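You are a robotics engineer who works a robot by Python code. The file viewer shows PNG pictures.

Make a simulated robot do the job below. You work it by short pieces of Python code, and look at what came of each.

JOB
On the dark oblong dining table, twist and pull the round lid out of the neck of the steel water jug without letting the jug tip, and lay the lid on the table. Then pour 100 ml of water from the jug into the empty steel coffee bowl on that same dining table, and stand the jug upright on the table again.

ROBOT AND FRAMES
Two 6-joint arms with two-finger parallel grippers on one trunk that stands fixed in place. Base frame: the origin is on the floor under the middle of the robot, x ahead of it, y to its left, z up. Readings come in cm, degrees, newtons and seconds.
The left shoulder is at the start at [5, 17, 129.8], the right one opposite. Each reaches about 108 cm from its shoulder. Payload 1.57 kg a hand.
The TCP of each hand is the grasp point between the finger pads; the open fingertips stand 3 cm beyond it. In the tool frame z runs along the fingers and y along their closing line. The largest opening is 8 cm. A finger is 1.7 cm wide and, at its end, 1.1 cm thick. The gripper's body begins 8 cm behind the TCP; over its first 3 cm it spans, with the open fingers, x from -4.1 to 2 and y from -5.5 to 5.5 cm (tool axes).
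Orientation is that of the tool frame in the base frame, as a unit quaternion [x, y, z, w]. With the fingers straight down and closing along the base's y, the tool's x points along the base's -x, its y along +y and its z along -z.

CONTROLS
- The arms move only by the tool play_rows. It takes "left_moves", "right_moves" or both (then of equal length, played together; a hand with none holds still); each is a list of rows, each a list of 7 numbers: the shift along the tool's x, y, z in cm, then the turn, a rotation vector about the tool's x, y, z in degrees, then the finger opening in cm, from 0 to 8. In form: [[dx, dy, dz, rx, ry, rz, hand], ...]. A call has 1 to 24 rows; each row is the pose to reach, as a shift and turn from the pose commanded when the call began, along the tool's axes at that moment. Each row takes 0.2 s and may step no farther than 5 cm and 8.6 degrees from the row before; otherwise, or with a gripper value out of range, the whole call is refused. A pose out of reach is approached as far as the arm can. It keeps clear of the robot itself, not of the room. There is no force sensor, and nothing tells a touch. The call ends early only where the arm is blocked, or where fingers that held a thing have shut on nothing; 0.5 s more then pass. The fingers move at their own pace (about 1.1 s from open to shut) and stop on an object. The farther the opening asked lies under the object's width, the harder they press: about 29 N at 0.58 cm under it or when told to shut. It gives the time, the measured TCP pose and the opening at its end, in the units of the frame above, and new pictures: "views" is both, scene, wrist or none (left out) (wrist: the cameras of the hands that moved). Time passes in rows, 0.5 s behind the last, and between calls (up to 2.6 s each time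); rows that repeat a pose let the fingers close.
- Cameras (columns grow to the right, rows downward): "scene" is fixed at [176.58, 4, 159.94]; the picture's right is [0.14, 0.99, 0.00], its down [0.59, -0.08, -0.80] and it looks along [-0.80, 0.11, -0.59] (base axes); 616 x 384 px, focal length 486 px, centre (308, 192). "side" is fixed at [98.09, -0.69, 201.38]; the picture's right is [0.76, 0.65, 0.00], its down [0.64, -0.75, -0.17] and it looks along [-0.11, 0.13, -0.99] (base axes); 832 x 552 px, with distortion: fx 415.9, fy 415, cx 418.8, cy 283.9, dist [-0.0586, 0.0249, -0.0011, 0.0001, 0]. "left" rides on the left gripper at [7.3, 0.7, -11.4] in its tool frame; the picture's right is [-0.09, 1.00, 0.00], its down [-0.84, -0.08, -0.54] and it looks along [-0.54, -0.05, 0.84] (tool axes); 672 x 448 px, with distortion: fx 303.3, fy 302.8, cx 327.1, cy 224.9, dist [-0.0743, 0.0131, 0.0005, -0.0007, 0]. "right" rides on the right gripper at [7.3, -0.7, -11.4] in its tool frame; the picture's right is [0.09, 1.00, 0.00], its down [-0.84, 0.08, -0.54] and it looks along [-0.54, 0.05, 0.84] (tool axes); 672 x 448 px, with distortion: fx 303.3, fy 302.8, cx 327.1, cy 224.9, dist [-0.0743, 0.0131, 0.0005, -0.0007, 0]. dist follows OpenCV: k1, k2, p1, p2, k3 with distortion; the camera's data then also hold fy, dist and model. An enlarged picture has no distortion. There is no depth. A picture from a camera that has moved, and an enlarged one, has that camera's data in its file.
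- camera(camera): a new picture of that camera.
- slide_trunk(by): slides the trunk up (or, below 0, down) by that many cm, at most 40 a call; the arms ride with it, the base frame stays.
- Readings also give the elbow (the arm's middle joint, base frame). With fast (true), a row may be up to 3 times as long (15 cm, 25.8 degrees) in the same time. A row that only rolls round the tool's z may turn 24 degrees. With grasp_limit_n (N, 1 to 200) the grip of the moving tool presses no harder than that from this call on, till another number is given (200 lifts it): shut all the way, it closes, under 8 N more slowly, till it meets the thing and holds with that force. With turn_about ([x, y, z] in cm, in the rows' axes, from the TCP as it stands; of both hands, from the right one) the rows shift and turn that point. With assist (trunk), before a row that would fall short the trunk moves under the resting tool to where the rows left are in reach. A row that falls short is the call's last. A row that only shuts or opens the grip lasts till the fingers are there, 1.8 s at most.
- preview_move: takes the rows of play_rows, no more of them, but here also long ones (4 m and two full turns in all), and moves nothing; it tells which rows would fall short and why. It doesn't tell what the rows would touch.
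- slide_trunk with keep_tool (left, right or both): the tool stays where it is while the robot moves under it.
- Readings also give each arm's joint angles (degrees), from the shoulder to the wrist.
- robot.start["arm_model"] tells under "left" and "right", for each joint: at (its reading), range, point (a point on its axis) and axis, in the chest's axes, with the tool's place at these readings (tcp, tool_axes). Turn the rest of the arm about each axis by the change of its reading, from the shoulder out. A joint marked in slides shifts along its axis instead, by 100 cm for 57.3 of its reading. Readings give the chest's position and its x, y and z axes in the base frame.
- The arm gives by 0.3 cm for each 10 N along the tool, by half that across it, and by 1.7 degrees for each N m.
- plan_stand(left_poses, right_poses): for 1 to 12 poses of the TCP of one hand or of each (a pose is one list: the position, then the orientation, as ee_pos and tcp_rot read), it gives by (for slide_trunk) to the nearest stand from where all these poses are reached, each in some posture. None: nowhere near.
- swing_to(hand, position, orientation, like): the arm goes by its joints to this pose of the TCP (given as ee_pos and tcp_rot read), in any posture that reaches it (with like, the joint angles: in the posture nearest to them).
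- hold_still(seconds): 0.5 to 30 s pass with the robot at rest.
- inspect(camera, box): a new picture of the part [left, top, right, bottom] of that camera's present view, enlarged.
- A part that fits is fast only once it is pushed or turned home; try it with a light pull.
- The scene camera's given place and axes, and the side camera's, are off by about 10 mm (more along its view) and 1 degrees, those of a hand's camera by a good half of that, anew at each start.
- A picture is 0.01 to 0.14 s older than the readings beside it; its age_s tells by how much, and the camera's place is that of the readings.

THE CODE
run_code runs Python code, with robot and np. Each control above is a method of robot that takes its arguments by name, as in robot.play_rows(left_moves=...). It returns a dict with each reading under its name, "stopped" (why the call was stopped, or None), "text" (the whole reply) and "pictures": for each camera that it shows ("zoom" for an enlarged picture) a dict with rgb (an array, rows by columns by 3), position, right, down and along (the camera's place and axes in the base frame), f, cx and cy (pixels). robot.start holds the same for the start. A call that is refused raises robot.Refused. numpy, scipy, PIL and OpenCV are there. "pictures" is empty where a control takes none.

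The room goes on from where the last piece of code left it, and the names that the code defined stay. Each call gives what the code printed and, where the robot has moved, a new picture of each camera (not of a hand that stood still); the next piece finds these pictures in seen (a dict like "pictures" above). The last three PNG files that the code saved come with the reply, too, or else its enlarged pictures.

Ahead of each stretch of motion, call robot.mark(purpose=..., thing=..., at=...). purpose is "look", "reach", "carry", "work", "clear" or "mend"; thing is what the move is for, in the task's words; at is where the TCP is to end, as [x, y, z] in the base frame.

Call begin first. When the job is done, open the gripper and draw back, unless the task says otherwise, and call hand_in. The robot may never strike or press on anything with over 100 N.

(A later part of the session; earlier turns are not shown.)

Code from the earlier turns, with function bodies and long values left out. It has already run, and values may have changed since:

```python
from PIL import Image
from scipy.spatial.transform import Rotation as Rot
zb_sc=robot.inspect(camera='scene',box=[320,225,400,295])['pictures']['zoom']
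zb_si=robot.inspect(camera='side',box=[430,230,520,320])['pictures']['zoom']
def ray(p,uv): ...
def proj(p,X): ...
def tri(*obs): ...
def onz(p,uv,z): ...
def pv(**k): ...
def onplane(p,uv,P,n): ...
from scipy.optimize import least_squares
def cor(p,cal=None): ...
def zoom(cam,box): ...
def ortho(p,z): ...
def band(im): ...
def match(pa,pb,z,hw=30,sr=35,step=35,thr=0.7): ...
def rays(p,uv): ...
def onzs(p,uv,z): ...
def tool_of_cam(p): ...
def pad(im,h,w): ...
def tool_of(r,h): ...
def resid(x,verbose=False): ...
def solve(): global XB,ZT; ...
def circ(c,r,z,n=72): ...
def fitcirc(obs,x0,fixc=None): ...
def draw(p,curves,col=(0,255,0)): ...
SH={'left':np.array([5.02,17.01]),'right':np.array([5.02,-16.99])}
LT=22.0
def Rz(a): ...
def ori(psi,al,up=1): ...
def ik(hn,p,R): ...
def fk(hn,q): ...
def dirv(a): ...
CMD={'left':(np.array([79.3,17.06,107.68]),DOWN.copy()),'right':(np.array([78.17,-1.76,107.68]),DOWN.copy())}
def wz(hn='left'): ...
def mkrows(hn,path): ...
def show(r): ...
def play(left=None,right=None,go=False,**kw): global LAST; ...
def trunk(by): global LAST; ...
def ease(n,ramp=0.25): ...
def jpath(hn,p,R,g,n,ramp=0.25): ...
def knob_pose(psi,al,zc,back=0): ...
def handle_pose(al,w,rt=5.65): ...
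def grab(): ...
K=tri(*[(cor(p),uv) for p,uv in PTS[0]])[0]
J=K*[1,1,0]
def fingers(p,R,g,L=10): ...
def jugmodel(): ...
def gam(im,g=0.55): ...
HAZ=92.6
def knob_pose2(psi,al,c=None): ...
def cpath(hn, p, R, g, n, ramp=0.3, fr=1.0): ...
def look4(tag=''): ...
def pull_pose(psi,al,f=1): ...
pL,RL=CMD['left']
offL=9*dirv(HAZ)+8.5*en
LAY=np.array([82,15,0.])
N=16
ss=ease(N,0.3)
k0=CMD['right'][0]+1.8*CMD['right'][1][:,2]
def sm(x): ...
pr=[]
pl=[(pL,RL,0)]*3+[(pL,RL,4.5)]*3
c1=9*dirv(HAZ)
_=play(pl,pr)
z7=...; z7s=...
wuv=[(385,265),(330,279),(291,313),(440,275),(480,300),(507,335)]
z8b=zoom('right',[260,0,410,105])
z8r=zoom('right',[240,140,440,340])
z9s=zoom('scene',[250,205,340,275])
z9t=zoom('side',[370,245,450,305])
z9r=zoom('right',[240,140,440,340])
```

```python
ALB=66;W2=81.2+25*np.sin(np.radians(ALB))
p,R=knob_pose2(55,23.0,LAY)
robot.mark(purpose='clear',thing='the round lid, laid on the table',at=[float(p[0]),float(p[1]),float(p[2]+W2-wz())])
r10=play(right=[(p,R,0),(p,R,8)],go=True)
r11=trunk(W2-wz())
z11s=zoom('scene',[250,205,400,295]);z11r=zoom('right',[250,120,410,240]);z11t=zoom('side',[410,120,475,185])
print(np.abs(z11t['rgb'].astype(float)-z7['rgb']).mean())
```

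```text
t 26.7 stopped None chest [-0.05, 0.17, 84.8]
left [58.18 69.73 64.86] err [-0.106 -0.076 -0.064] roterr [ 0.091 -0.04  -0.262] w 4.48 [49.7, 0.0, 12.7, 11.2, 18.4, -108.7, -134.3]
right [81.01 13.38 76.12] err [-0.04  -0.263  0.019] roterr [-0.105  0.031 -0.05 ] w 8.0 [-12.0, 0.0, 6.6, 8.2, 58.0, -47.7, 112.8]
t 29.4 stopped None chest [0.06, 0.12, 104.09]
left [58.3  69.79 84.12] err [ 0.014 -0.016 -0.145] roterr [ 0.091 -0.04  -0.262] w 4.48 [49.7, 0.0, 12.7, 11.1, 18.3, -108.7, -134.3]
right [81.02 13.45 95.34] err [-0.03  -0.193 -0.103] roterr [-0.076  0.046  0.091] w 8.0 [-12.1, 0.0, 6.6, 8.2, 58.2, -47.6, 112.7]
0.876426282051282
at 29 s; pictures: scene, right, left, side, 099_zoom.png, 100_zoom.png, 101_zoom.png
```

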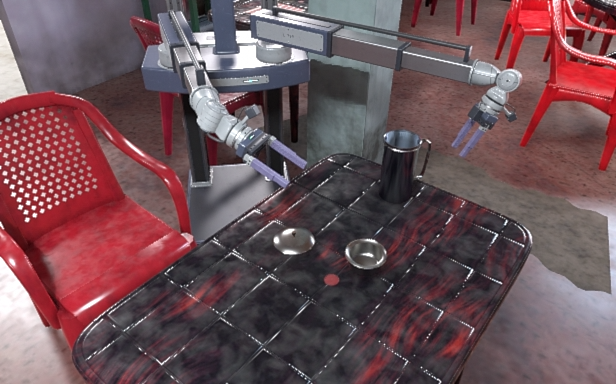

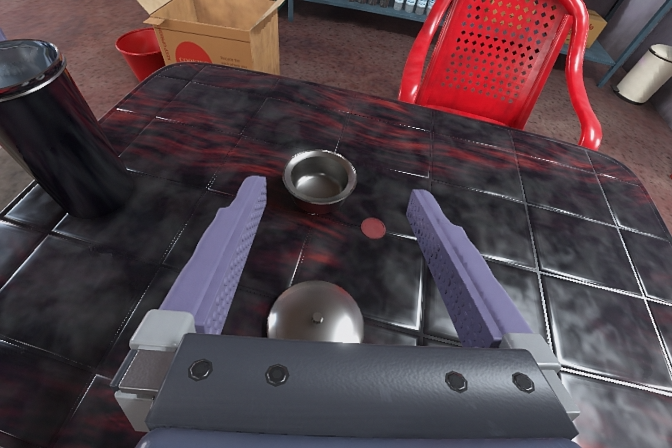

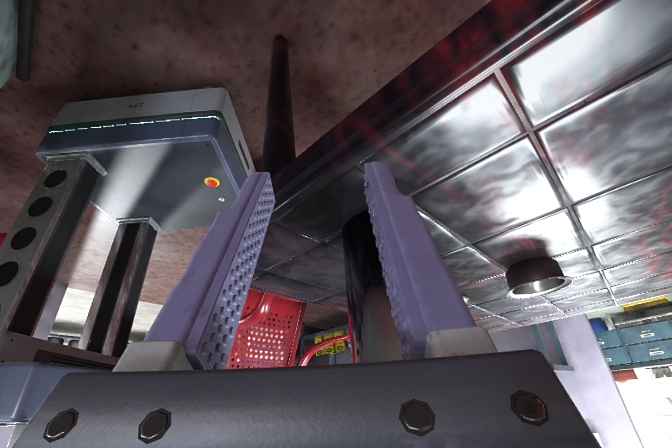

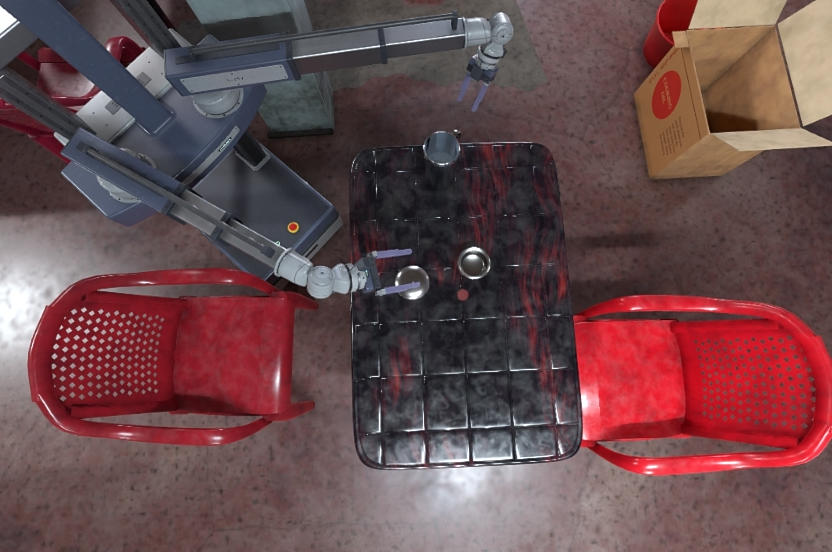

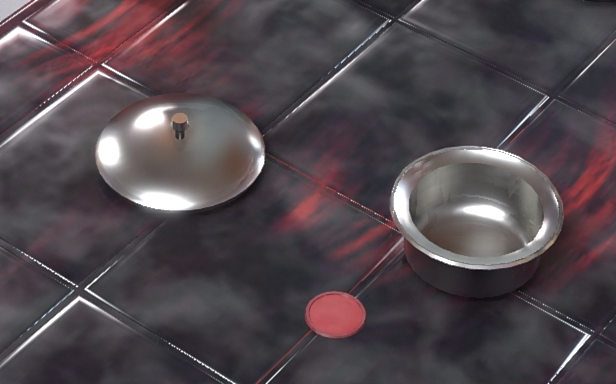

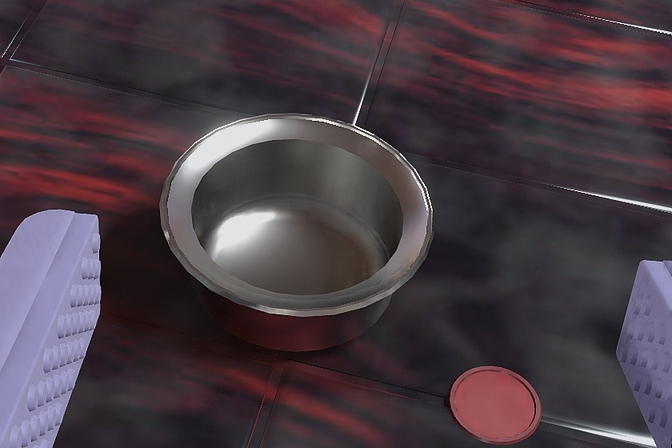

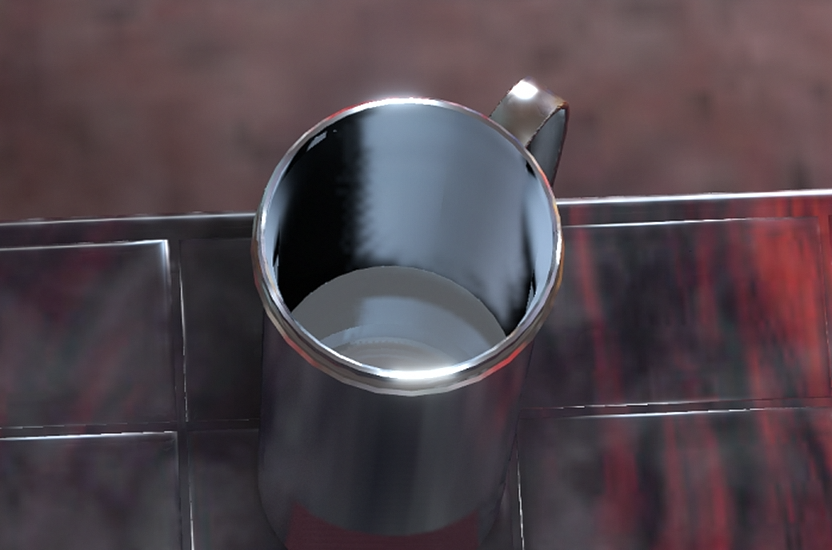

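```python
pB,RB=handle_pose(ALB,wz(),5.52);p0,R0=CMD['left'];off=(p0-pB)*[1,1,0]
pl=[]
for s in ease(11,0.4):
    u=1-s;R=ori(HAZ+180,64+(ALB-64)*min(1,s/0.6),-1);p=pB+2*u*(1-u)*c1+u*u*off;p[2]=wz()+LT*R[2,2];pl.append((p,R,4.5))
pl+=[(pB,RB,0)]*3
_=play(pl)
robot.mark(purpose='reach',thing='the handle of the steel water jug',at=[float(v) for v in pB])
r12=play(pl,go=True)
z12s=zoom('scene',[355,112,475,208]);z12l=zoom('left',[220,60,440,380]);z12t=zoom('side',[410,120,475,185])
```

```text
left 14 max step [2.535 0.502] end q [ 38.091  75.095 -19.926 103.659 123.081 104.039]
every row is in reach
t 33.3 stopped None chest [0.06, 0.09, 104.1]
left [64.47 54.32 83.83] err [-0.058 -0.078 -0.111] roterr [-0.158 -0.149 -0.167] w 1.7 [38.1, 0.0, 10.7, 9.3, 20.2, -103.7, -123.2]
right [81.03 13.41 95.36] err [-0.02  -0.233 -0.083] roterr [-0.061 -0.054 -0.079] w 8.0 [-12.0, 0.0, 6.6, 8.2, 58.2, -47.6, 112.7]
at 33 s; pictures: scene, left, side, 105_zoom.png, 106_zoom.png, 107_zoom.png
```

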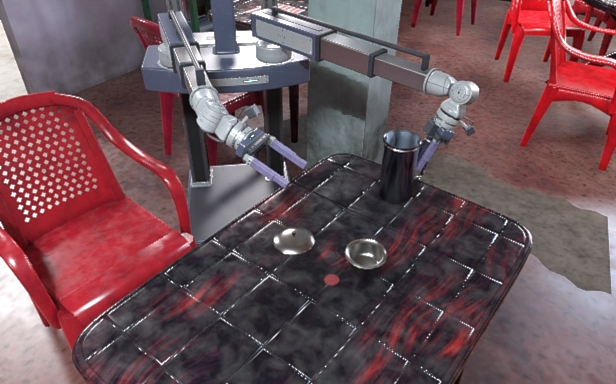

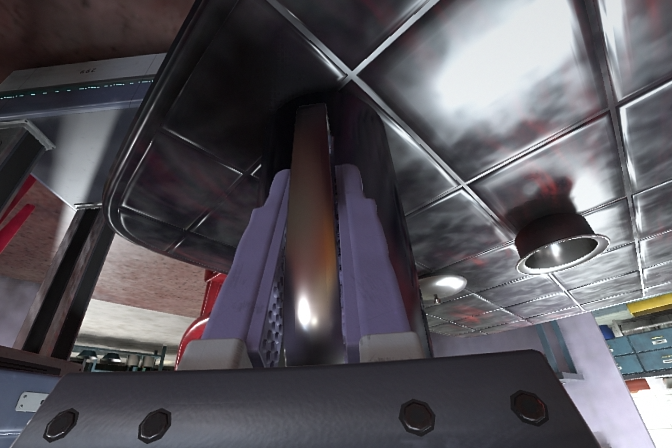

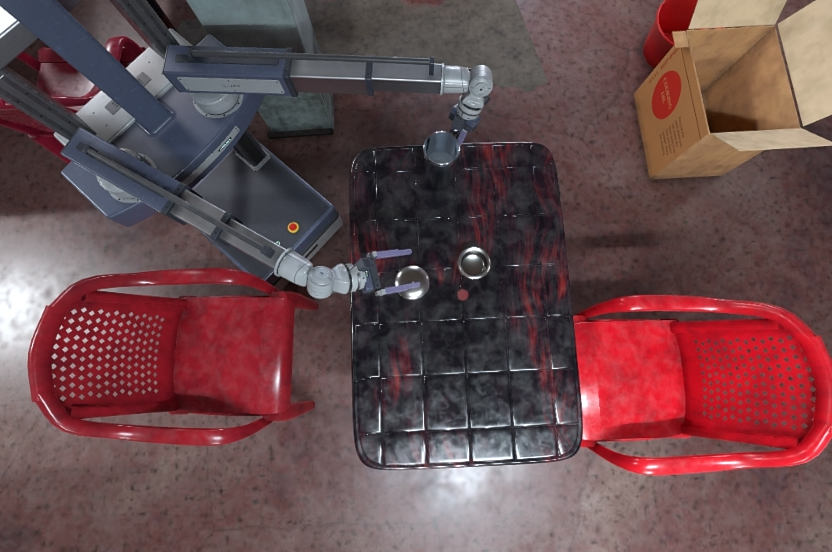

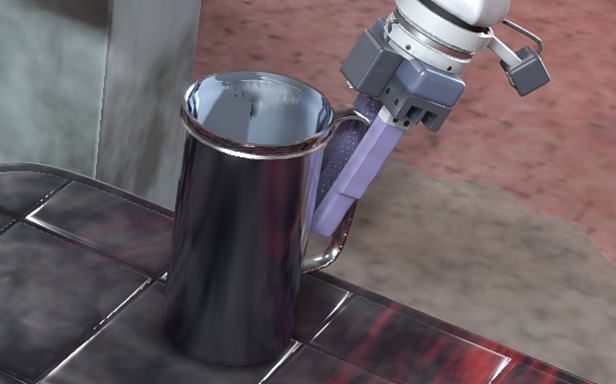

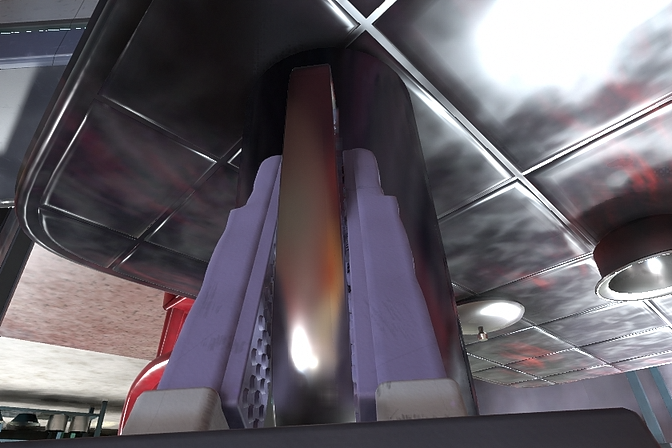

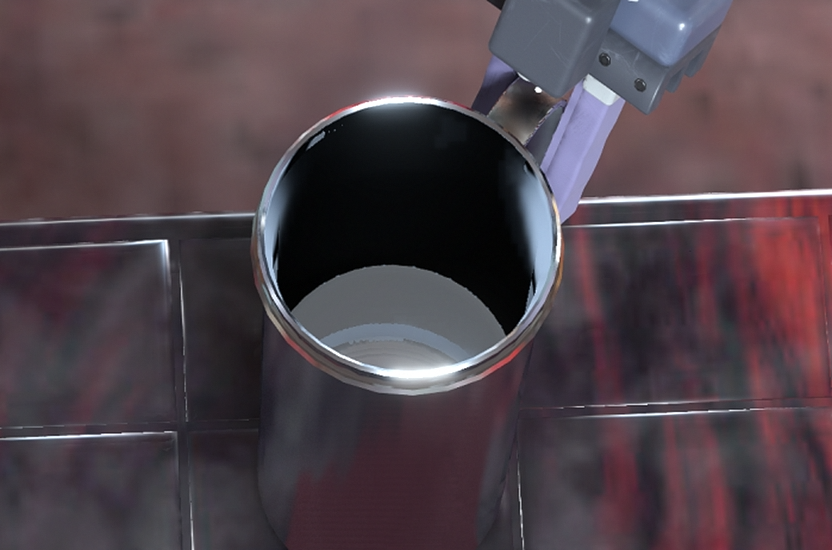

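```python
robot.mark(purpose='carry',thing='the steel water jug, to the coffee bowl',at=[95,38,91])
r13=trunk(1.8)
z13s=zoom('scene',[355,112,475,208]);z13l=zoom('left',[220,60,440,380])
Image.fromarray(gam(np.hstack([z12l['rgb'],z13l['rgb']]))).save('a.png')
Image.fromarray(gam(np.hstack([z12s['rgb'],z13s['rgb']]),0.75)).save('b.png')
```

```text
t 34.3 stopped None chest [0.12, 0.22, 105.82]
left [64.51 54.38 85.57] err [-0.018 -0.018 -0.171] roterr [ 0.253 -0.044 -0.105] w 1.7 [38.0, 0.0, 10.7, 9.3, 19.7, -103.5, -123.2]
right [81.08 13.54 97.16] err [ 0.03  -0.103 -0.083] roterr [-0.105  0.031 -0.05 ] w 8.0 [-12.1, 0.0, 6.6, 8.2, 58.1, -47.6, 112.7]
at 34 s; pictures: scene, right, left, side, a.png, b.png
```

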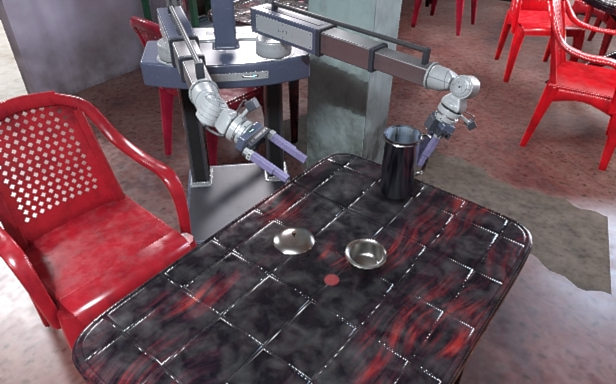

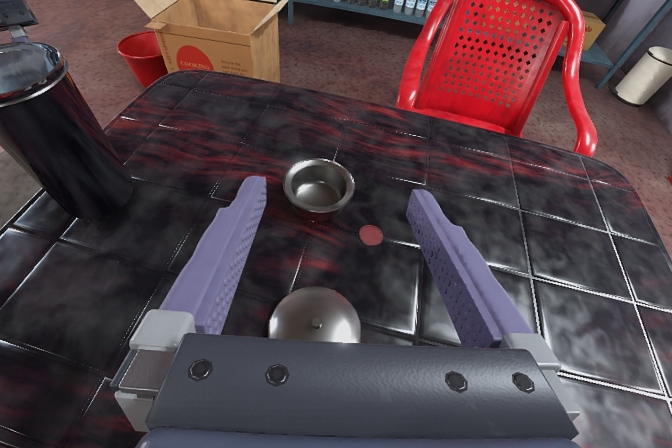

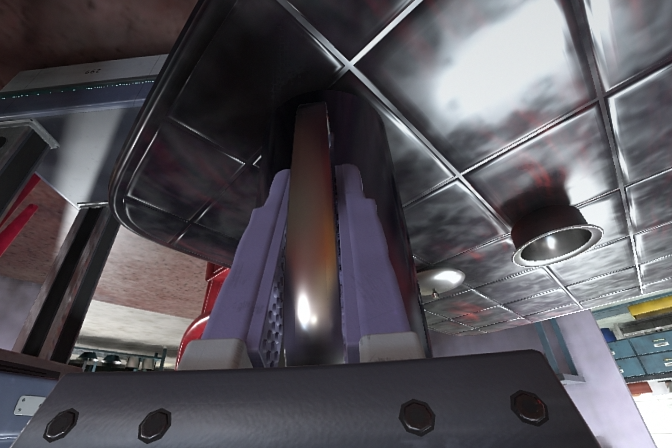

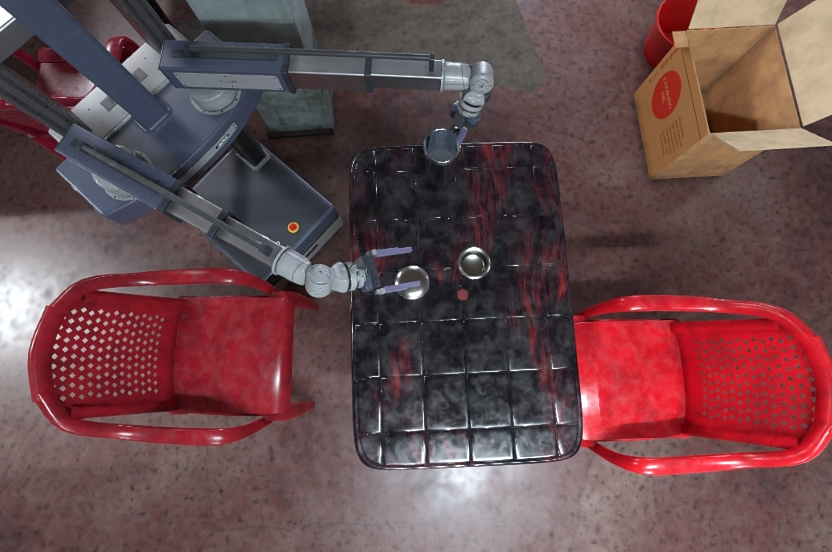

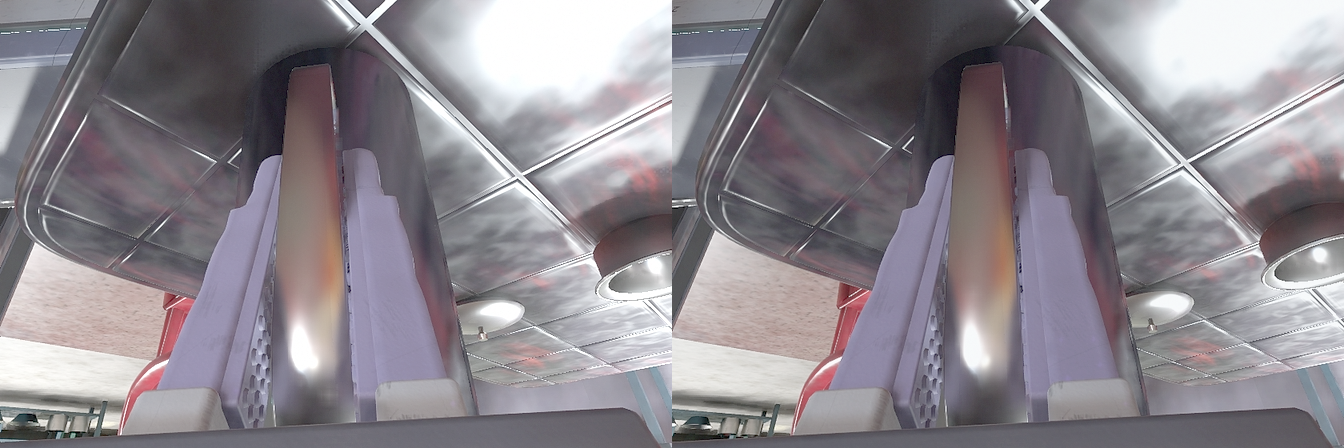

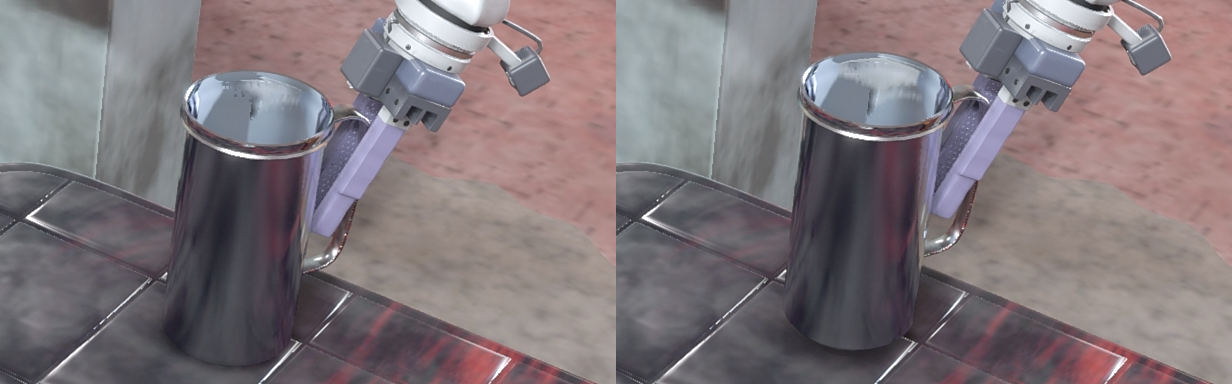

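```python
bi=fitcirc([(zb_si,[(329,203),(490,205),(406,127),(412,282)]),(zb_sc,[(251,155),(431,166),(338,97),(348,224)]),(z8b,[(154,150),(505,190),(320,80),(335,251),(200,93),(450,112)]),(z11r,[(191,212),(404,222),(297,139),(297,295)])],[93,31,76,4]);print('inner',bi)
for p,uv in [(zb_si,[(329,203),(490,205),(406,127),(412,282)]),(zb_sc,[(251,155),(431,166),(338,97),(348,224)]),(z8b,[(154,150),(505,190),(320,80),(335,251),(200,93),(450,112)]),(z11r,[(191,212),(404,222),(297,139),(297,295)])]:
    pts=onzs(cor(p),uv,bi[0][2]);A=np.c_[2*pts[:,:2],np.ones(len(pts))];s=np.linalg.lstsq(A,(pts[:,:2]**2).sum(1),rcond=None)[0]
    p['bc']=s[:2];print(p['cam'],s[:2],np.sqrt(s[2]+s[0]**2+s[1]**2))
B=np.r_[bi[0][:2],0];ZB=bi[0][2]
prof=[(3.0,ZT),(3.55,ZT+0.2),(3.95,ZT+0.85),(4.05,ZT+2.5),(4.0,ZB)]
ims=[]
for p in (z8b,z11r):
    q=dict(p);q['rgb']=gam(p['rgb'],0.6);ims.append(draw(q,[circ(p['bc'],r,z) for r,z in prof]))
Image.fromarray(np.hstack(ims)).save('a.png')
Image.fromarray(gam(z8b['rgb'],0.5)[180:440,120:540]).resize((1260,780),Image.BICUBIC).save('b.png')
```

```text
inner (array([92.734, 31.681, 76.137,  4.084]), np.float64(0.1574710020596557))
side [92.775 31.625] 4.04957051102324
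scene [92.788 31.695] 4.064752415647652
right [92.676 31.737] 4.121470208103462
right [92.714 31.611] 4.0715398221222365
at 34 s; pictures: a.png, b.png
```

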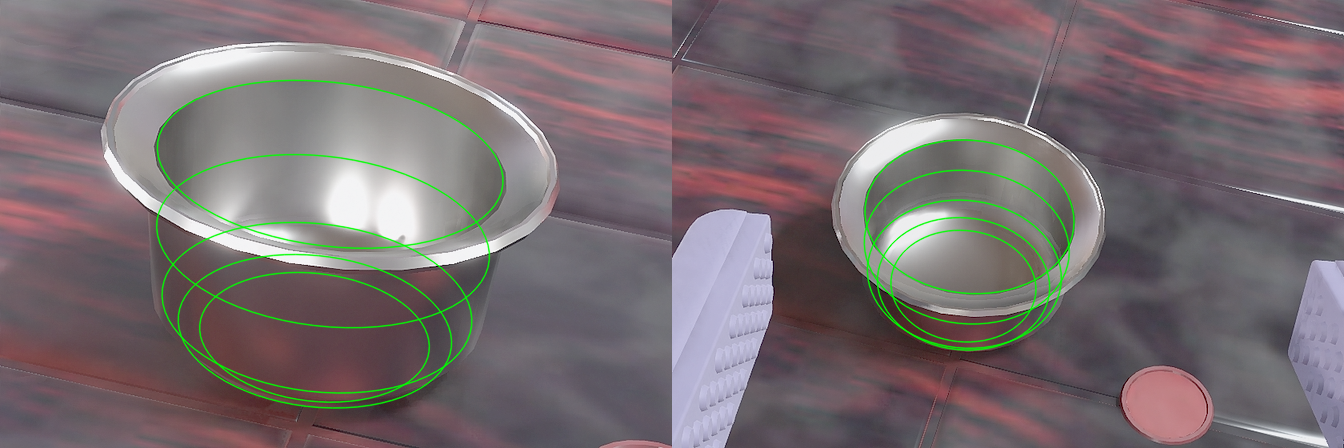

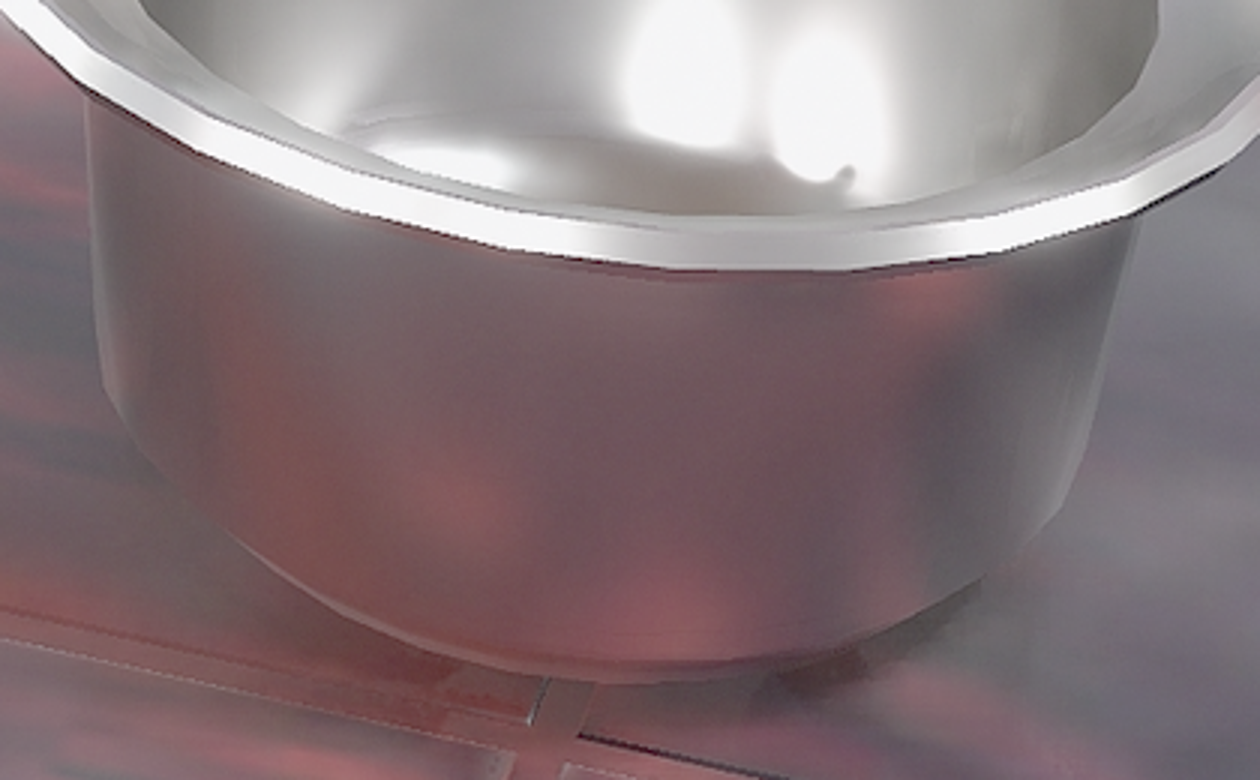

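```python
PD0=HAZ+180
def toT(X):return (np.atleast_2d(X)-pB)@RB
lipT=toT(J+5.15*dirv(PD0)+[0,0,91.45])[0]
JT=[toT(circ(J,r,z)) for r,z in [(5.12,91.42),(5.4,90.62),(4.73,86),(4.73,81),(4.73,76),(4.73,ZT)]]
PD=258
def tiltpose(psi,th,wxy,w):
    R=ori(psi,ALB+th,-1);return np.r_[wxy[:2],w]+LT*R[:,2],R
def pourpose(th,w=None,back=1.0):
    w=wz() if w is None else w
    R=ori(PD,ALB+th,-1);d=R@lipT+LT*R[:,2]
    return tiltpose(PD,th,B-back*dirv(PD)-d,w)
def clear(p,R):
    X=np.vstack(JT)@R.T+p;rr=np.hypot(*(X[:,:2]-B[:2]).T)
    return round(X[:,2].min()-ZT,2),round(np.hypot(np.maximum(rr-5.3,0),np.maximum(X[:,2]-76.5,0)).min(),2),p+R@lipT
W3=111.5
for th in(50,55,58,60,62,65,68,72):
    p,R=pourpose(th,W3);print(th,clear(p,R),ik('left',p,R))
# retained volume against tilt
gxx,gyy=np.meshgrid(np.linspace(-5.1,5.1,205),np.linspace(-5.1,5.1,205));dA=0.05**2
def retained(th,ri=4.62,H=19.3,rl=4.62):
    m=np.hypot(gxx,gyy)<ri
    return (np.clip(H-(rl-gxx)*np.tan(np.radians(th)),0,H)*m).sum()*dA
print('V0',np.pi*4.62**2*(80.75-ZT-0.2))
for th in range(60,73):print(th,round(retained(th)),round(retained(th,rl=5.05)),round(retained(th,H=18.4)))
```

```text
50 (np.float64(3.29), np.float64(6.04), array([92.942, 32.659, 87.445])) [ 12.287  90.781  23.968  79.613 112.076 111.5  ]
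55 (np.float64(4.43), np.float64(6.77), array([92.942, 32.659, 87.21 ])) [ 11.061  89.933  28.936  78.361 110.048 111.5  ]
58 (np.float64(5.24), np.float64(7.27), array([92.942, 32.659, 87.157])) [ 10.31   89.442  31.965  77.744 108.787 111.5  ]
60 (np.float64(5.84), np.float64(7.63), array([92.942, 32.659, 87.159])) [  9.805  89.123  34.002  77.389 107.935 111.5  ]
62 (np.float64(6.47), np.float64(8.01), array([92.942, 32.659, 87.191])) [  9.296  88.811  36.052  77.079 107.075 111.5  ]
65 (np.float64(7.5), np.float64(8.62), array([92.942, 32.659, 87.294])) [  8.528  88.357  39.149  76.699 105.78  111.5  ]
68 (np.float64(8.62), np.float64(9.28), array([92.942, 32.659, 87.463])) [  7.757  87.922  42.266  76.419 104.487 111.5  ]
72 (np.float64(10.24), np.float64(10.06), array([92.942, 32.659, 87.791])) [  6.728  87.373  46.446  76.195 102.782 111.5  ]
V0 578.6238817743949
60 758 708 697
61 735 683 675
62 712 657 651
63 686 630 626
64 659 600 599
65 630 569 571
66 600 538 542
67 569 506 513
68 537 475 484
69 506 443 455
70 474 411 426
71 442 380 397
72 411 349 369
at 34 s; pictures: none, as the robot has not moved
```

```python
PD=255
def pourpose(th,w=None,back=1.0):
    w=wz() if w is None else w
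    R=ori(PD,ALB+th,-1);d=R@lipT+LT*R[:,2];x=(B-back*dirv(PD)-d)[:2]-SH['left']
    x*=min(1,88.3/np.linalg.norm(x))
    return tiltpose(PD,th,SH['left']+x,w)
r14=trunk(W3-wz())
w0=CMD['left'][0]-LT*CMD['left'][1][:,2];pe,Re=pourpose(60);w1=pe-LT*Re[:,2]
pl=[(*tiltpose(PD0+(PD-PD0)*s,60*s,w0+s*(w1-w0),wz()),0) for s in ease(24,0.45)]
cl=np.array([clear(p,R)[:2] for p,R,g in pl]);print('min clearance table, bowl',cl.min(0))
_=play(pl)
if 'every row' in _['text'] and cl.min()>1:
    r15=play(pl,go=True)
    def lookp(model=True):
        a=zoom('right',[230,70,410,250]);b=zoom('scene',[325,185,455,280]);c=zoom('left',[220,60,440,380]);d=zoom('side',[440,190,540,290])
        p,R=CMD['left'];M=[x@R.T+p for x in (JT[0],JT[-1])] if model else []
        lp=p+R@lipT;M+=[np.array([lp,[lp[0],lp[1],ZT]])] if model else []
        Image.fromarray(gam(np.hstack([draw(a,M),c['rgb']]),0.7)).save('a.png')
        Image.fromarray(gam(np.hstack([pad(draw(b,M),550,616),draw(d,M)]),0.7)).save('b.png')
        return a,b,c,d
    V15=lookp()
```

```text
t 35.6 stopped None chest [0.04, 0.16, 111.6]
left [64.73 54.46 91.37] err [ 0.202  0.062 -0.032] roterr [-0.26   0.103 -0.137] w 1.7 [38.1, 0.0, 10.8, 9.3, 19.9, -103.8, -123.2]
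right [ 81.02  13.59 102.87] err [-0.03  -0.053 -0.034] roterr [-0.061 -0.054 -0.079] w 8.0 [-12.1, 0.0, 6.6, 8.2, 58.2, -47.6, 112.7]
min clearance table, bowl [1.55 6.75]
left 24 max step [2.522 4.736] end q [  9.798  88.3    33.407  75.728 110.495 111.5  ]
left hand would fall short: row 16, 22, 23, 24 (row 16: joint 2 at its end (1 is at the shoulder); short by 1.1 cm and 2.0 degrees; no clear posture reaches the last pose from here; with assist the robot looks for a place from which the rows are in reach)
at 36 s; pictures: scene, right, left, side
```

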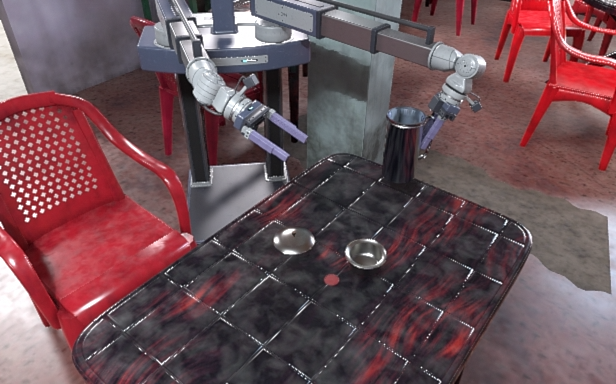

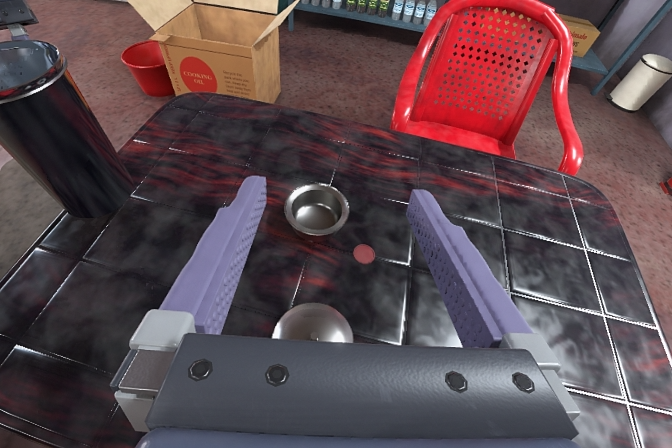

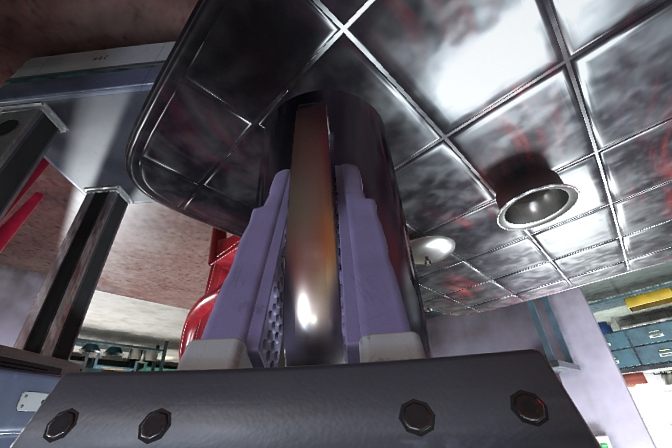

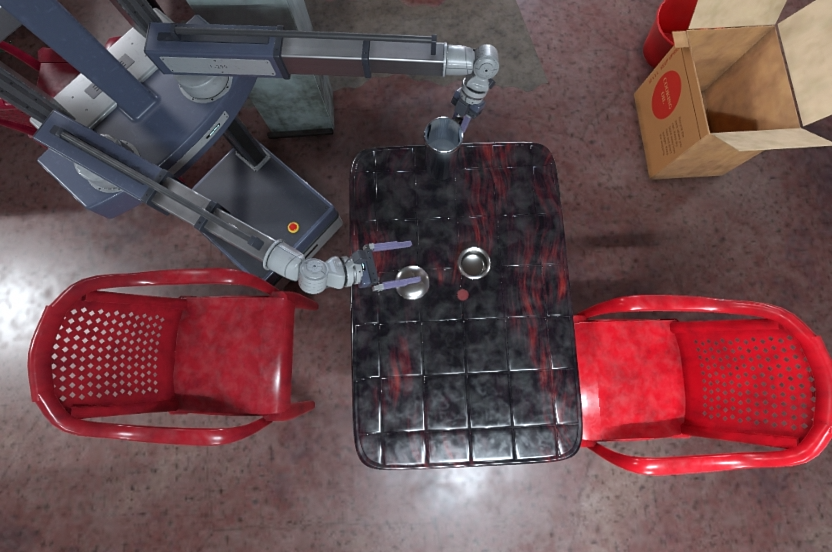

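```python
print([round(ik('left',p,R)[1],1) for p,R,g in pl])
def prev(path):
    try:return robot.preview_move(left_moves=mkrows('left',path)[0])['text']
    except robot.Refused as e:return 'REF '+str(e)
q0=ik('left',*CMD['left'])
for L in(80,82,83,84,85,86,87,88,89,90):
    q1=q0.copy();q1[1]=L
    print(L,prev([(*fk('left',q0+s*(q1-q0)),0) for s in ease(10)]))
qe=ik('left',pe,Re)
for L in(80,82,84,85,86,87,88):
    q1=qe.copy();q1[1]=L
    print('pour',L,prev([(*fk('left',q0+s*(q1-q0)),0) for s in ease(24,0.45)]))
```

```text
[np.float64(75.1), np.float64(75.1), np.float64(75.2), np.float64(75.3), np.float64(75.4), np.float64(75.6), np.float64(75.9), np.float64(76.3), np.float64(76.8), np.float64(77.4), np.float64(78.3), np.float64(79.2), np.float64(80.3), np.float64(81.5), np.float64(82.6), np.float64(83.7), np.float64(84.7), np.float64(85.6), np.float64(86.4), np.float64(87.1), np.float64(87.6), np.float64(88.0), np.float64(88.2), np.float64(88.3)]
80 every row is in reach
82 every row is in reach
83 every row is in reach
84 every row is in reach
85 every row is in reach
86 every row is in reach
87 every row is in reach
88 left hand would fall short: row 10 (row 10: joint 2, 3 at its end (1 is at the shoulder); short by 0.5 cm and 0.0 degrees; no clear posture reaches the last pose from here; with assist the robot looks for a place from which the rows are in reach)
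89 left hand would fall short: row 9, 10 (row 9: joint 2, 3 at its end (1 is at the shoulder); short by 1.3 cm and 0.0 degrees; no clear posture reaches the last pose from here; with assist the robot looks for a place from which the rows are in reach)
90 left hand would fall short: row 8, 9, 10 (row 8: joint 2, 3 at its end (1 is at the shoulder); short by 1.0 cm and 0.0 degrees; no clear posture reaches the last pose from here; with assist the robot looks for a place from which the rows are in reach)
pour 80 every row is in reach
pour 82 every row is in reach
pour 84 every row is in reach
pour 85 every row is in reach
pour 86 every row is in reach
pour 87 every row is in reach
pour 88 left hand would fall short: row 22, 23, 24 (row 22: joint 2, 3 at its end (1 is at the shoulder); short by 0.9 cm and 1.0 degrees; no clear posture reaches the last pose from here; with assist the robot looks for a place from which the rows are in reach)
at 36 s; pictures: scene, side
```

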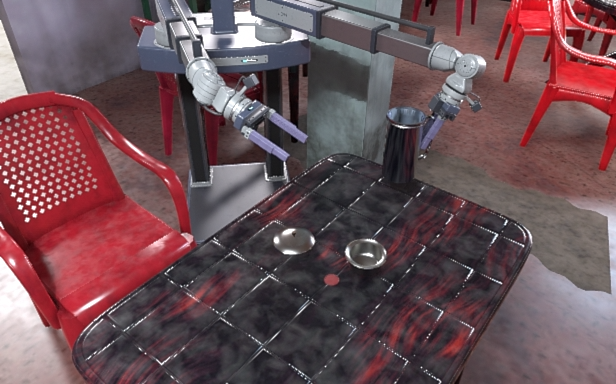

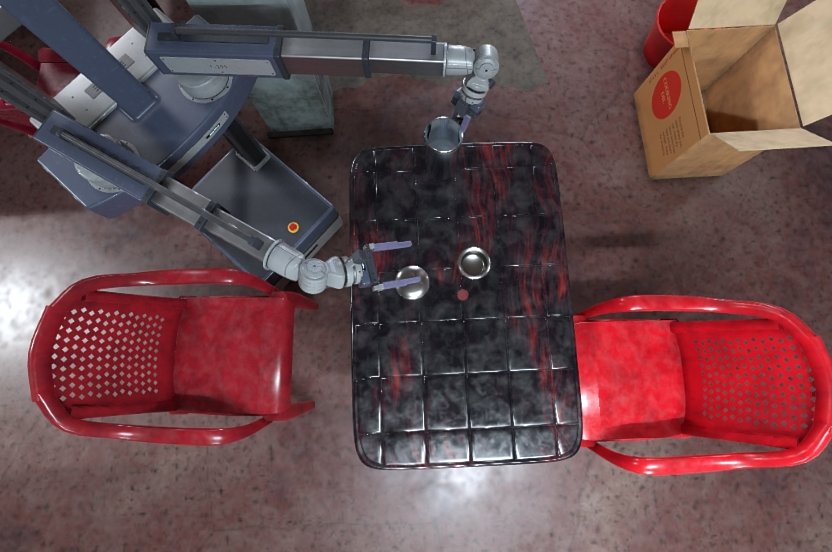

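```python
axT=RB.T@np.array([0,0,1.]);rimT=toT(J+[0,0,91.45])[0]
def jugR(psi,th,roll):return ori(psi,ALB+th,-1)@Rot.from_rotvec(np.radians(roll)*axT).as_matrix()
def lipof(p,R):
    a=R@axT;d=np.array([0,0,-1.])+a[2]*a
    return p+R@rimT+5.15*d/max(np.linalg.norm(d),1e-6)
PD=240;ROLL=9;LMAX=85.4
def pourpose(th,w=None,back=1.0):
    w=wz() if w is None else w
    R=jugR(PD,th,ROLL);d=lipof(LT*R[:,2],R);x=(B-back*dirv(PD)-d)[:2]-SH['left']
    x*=LMAX/np.linalg.norm(x)
    return np.r_[SH['left']+x,w]+LT*R[:,2],R
for th in(60,62,64,66,68,70):
    p,R=pourpose(th);l=lipof(p,R)-B;print(th,clear(p,R)[:2],'lip along,side,z',round(l@dirv(PD),2),round(l@dirv(PD+90),2),round(l[2],2),ik('left',p,R))
pe,Re=pourpose(60);qe=ik('left',pe,Re);pl=[]
for s in ease(24,0.45):
    q=q0+s*(qe-q0);R=jugR(PD0+(PD-PD0)*s,60*s,ROLL*s);w=np.r_[SH['left'],wz()]+q[1]*dirv(q[0]);pl.append((w+LT*R[:,2],R,0))
cl=np.array([clear(p,R)[:2] for p,R,g in pl]);print('min clearance table, bowl',cl.min(0))
t=prev(pl);print(t,mkrows('left',pl)[1])
def lookp(model=True):
    a=zoom('right',[230,70,410,250]);b=zoom('scene',[325,185,455,280]);c=zoom('left',[220,60,440,380]);d=zoom('side',[440,190,540,290])
    p,R=CMD['left'];M=[x@R.T+p for x in (JT[0],JT[-1])] if model else []
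    lp=lipof(p,R);M+=[np.array([lp,[lp[0],lp[1],ZT]])] if model else []
    Image.fromarray(gam(np.hstack([draw(a,M),c['rgb']]),0.7)).save('a.png')
    Image.fromarray(gam(np.hstack([pad(draw(b,M),550,616),draw(d,M)]),0.7)).save('b.png')
    return a,b,c,d
l=lipof(*pourpose(67))-B
if 'every row' in t and cl.min()>1 and np.hypot(*l[:2])<1.4:
    robot.mark(purpose='carry',thing='the steel water jug, to the coffee bowl',at=[float(v) for v in pe-[0,0,5]])
    r15=play(pl,go=True);V15=lookp()
```

```text
60 (np.float64(6.0), np.float64(7.07)) lip along,side,z 0.26 -1.46 87.33 [ 10.733  85.4    26.761  64.317 117.487 111.5  ]
62 (np.float64(6.64), np.float64(7.64)) lip along,side,z -0.11 -1.05 87.36 [ 10.311  85.4    28.762  63.363 116.397 111.5  ]
64 (np.float64(7.32), np.float64(8.24)) lip along,side,z -0.46 -0.64 87.43 [  9.884  85.4    30.808  62.457 115.262 111.5  ]
66 (np.float64(8.04), np.float64(8.86)) lip along,side,z -0.81 -0.23 87.52 [  9.454  85.4    32.9    61.6   114.086 111.5  ]
68 (np.float64(8.8), np.float64(9.51)) lip along,side,z -1.14 0.18 87.64 [  9.02   85.4    35.035  60.793 112.868 111.5  ]
70 (np.float64(9.59), np.float64(9.93)) lip along,side,z -1.47 0.58 87.79 [  8.584  85.4    37.214  60.038 111.613 111.5  ]
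min clearance table, bowl [1.58 6.7 ]
left hand would fall short: row 16 (row 16: the arm is stretched; short by 1.2 cm and 2.0 degrees; another posture of the arm reaches the last pose; with assist the robot looks for a place from which the rows are in reach) [2.72  4.936]
at 36 s; pictures: scene, side
```

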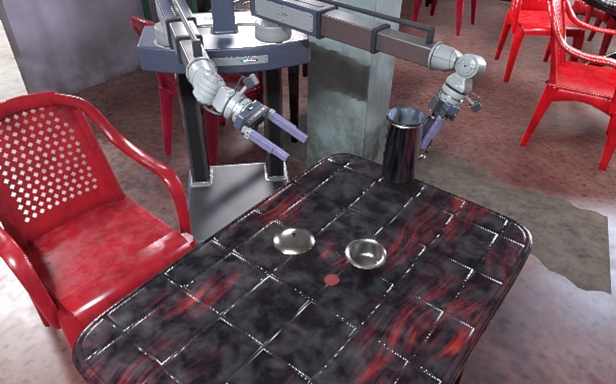

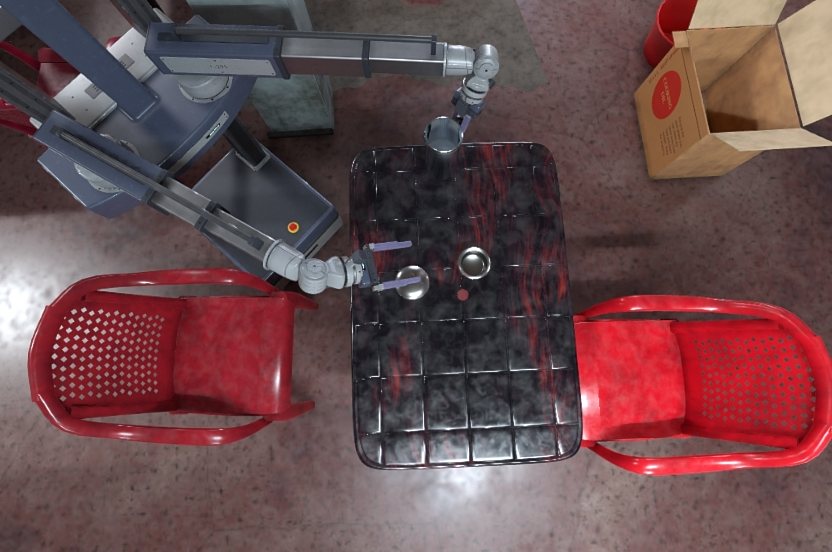

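```python
print([ik('left',p,R).round(1).tolist() for p,R,g in pl[13:18]])
def tilt(R):return np.degrees(np.arccos((R@axT)[2]))
pl=jpath('left',pe,Re,0,24,0.45)
cl=np.array([clear(p,R)[:2] for p,R,g in pl]);print('min clearance table, bowl',cl.min(0),np.array([tilt(R) for p,R,g in pl]).round(1))
t=prev(pl);print(t,mkrows('left',pl)[1])
if 'every row' in t and cl.min()>1:
    robot.mark(purpose='carry',thing='the steel water jug, to the coffee bowl',at=[float(v) for v in pe-[0,0,5]])
    r15=play(pl,go=True);V15=lookp()
```

```text
[[20.3, 81.8, 10.4, 78.7, 122.8, 111.5], [18.5, 82.5, 13.4, 76.0, 122.1, 111.5], [16.9, 83.1, 16.1, 73.5, 121.4, 111.5], [15.4, 83.6, 18.5, 71.4, 120.6, 111.5], [14.2, 84.1, 20.6, 69.5, 119.9, 111.5]]
min clearance table, bowl [1.61 6.78] [ 0.2  0.8  1.9  3.3  5.2  7.6 10.3 13.5 17.1 21.1 25.6 30.2 34.8 39.2 43.2 46.8 49.9 52.6 54.9 56.7 58.2 59.2 59.8 60. ]
every row is in reach [2.662 4.984]
t 40.8 stopped None chest [0.2, 0.12, 111.61]
left [96.56 43.5  93.71] err [-0.072  0.04  -0.087] roterr [ 0.157 -0.327 -0.049] w 1.71 [10.7, 0.0, 13.6, 12.2, -27.0, -63.9, -117.2]
right [ 80.99  13.43 102.85] err [-0.06  -0.213 -0.054] roterr [-0.005 -0.025 -0.164] w 8.0 [-12.1, 0.0, 6.6, 8.1, 58.1, -47.6, 112.7]
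at 41 s; pictures: scene, left, side, a.png, b.png
```

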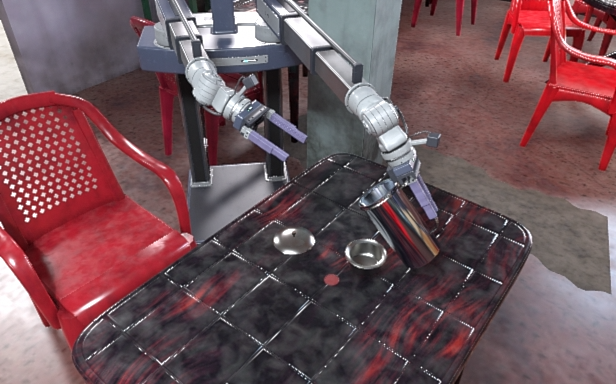

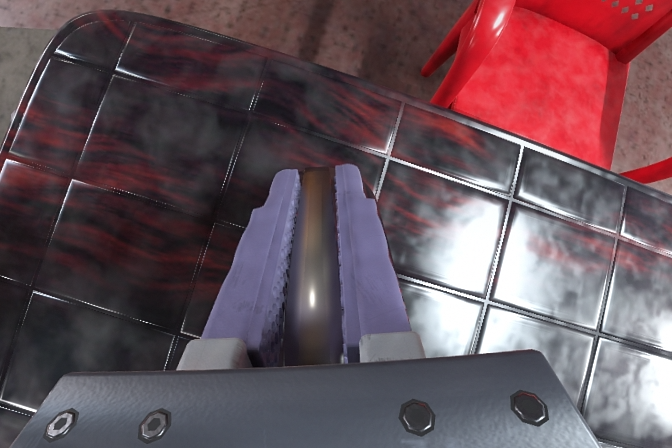

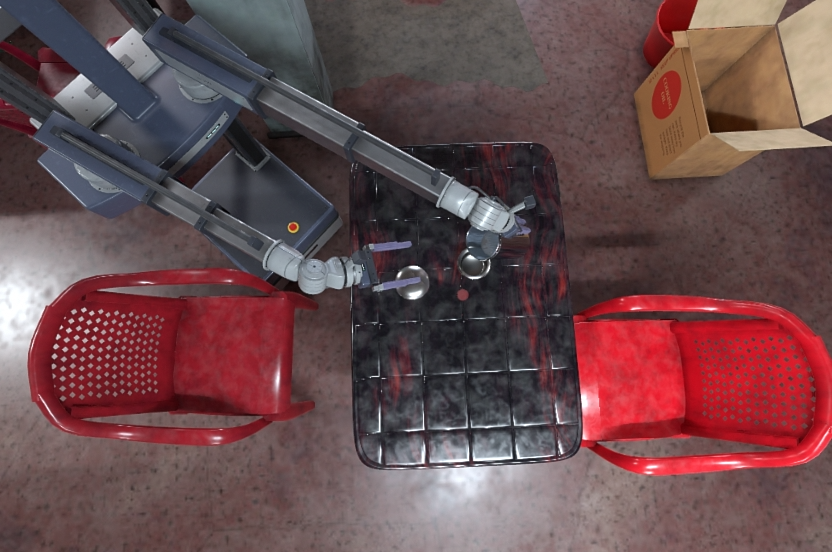

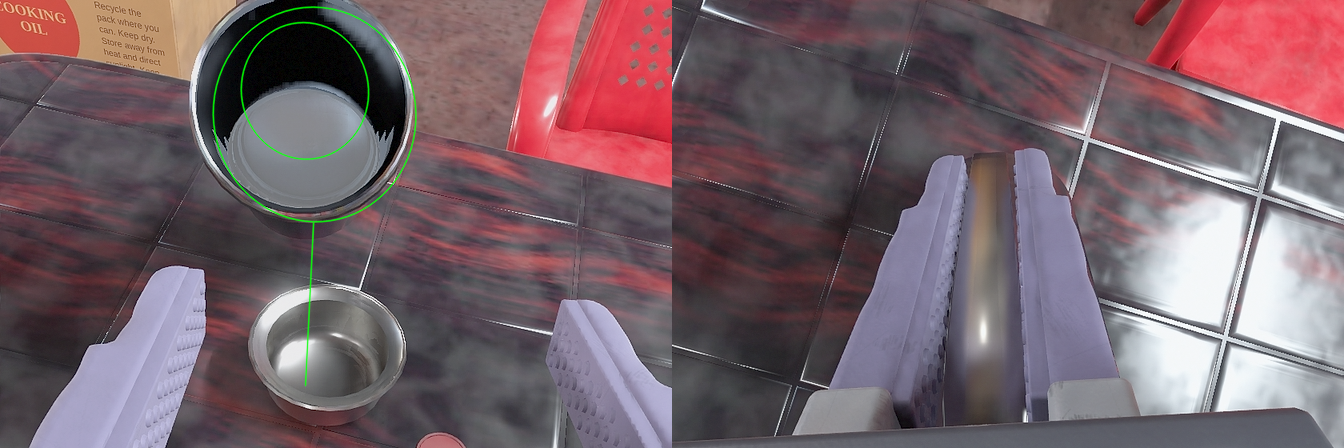

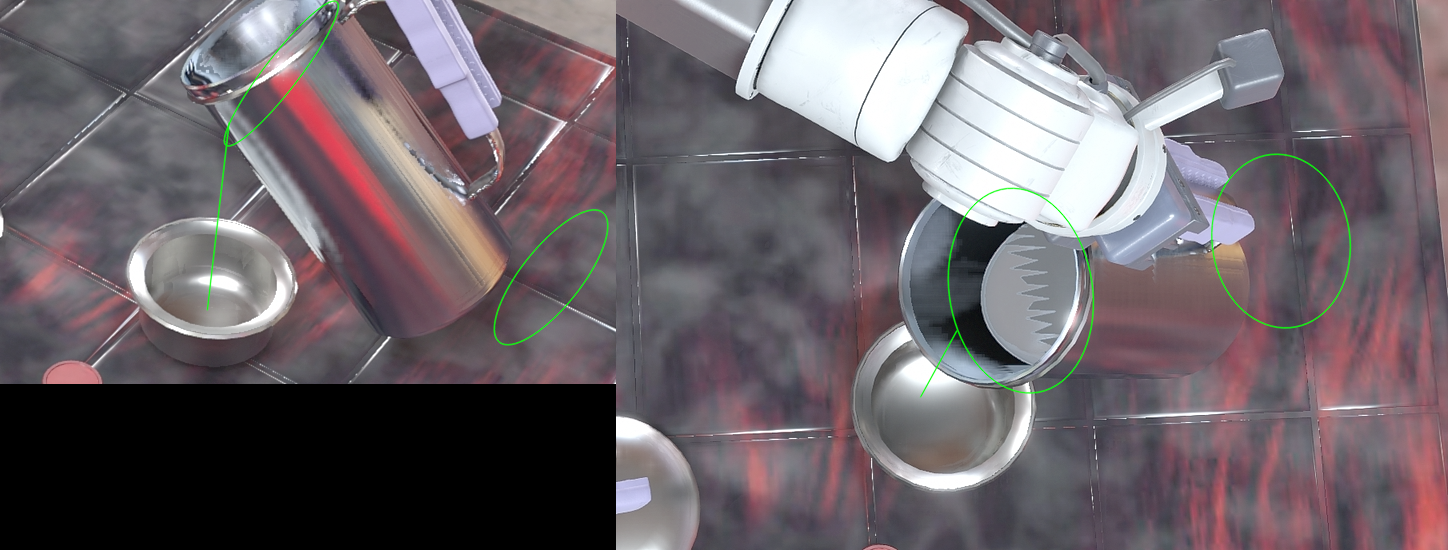

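```python
m_s=zoom('scene',[335,150,455,280]);m_r=zoom('right',[230,20,410,190]);m_g=zoom('scene',[370,158,440,208])
print(m_s['rgb'].shape,m_r['rgb'].shape)
Image.fromarray(gam(m_s['rgb'],0.7)).resize((1232,768),Image.BICUBIC).save('a.png')
Image.fromarray(gam(m_r['rgb'],0.7)).resize((1344,896),Image.BICUBIC).save('b.png')
Image.fromarray(gam(m_g['rgb'],0.7)).resize((1232,768),Image.BICUBIC).save('c.png')
```

```text
(384, 616, 3) (448, 672, 3)
at 41 s; pictures: a.png, b.png, c.png
```

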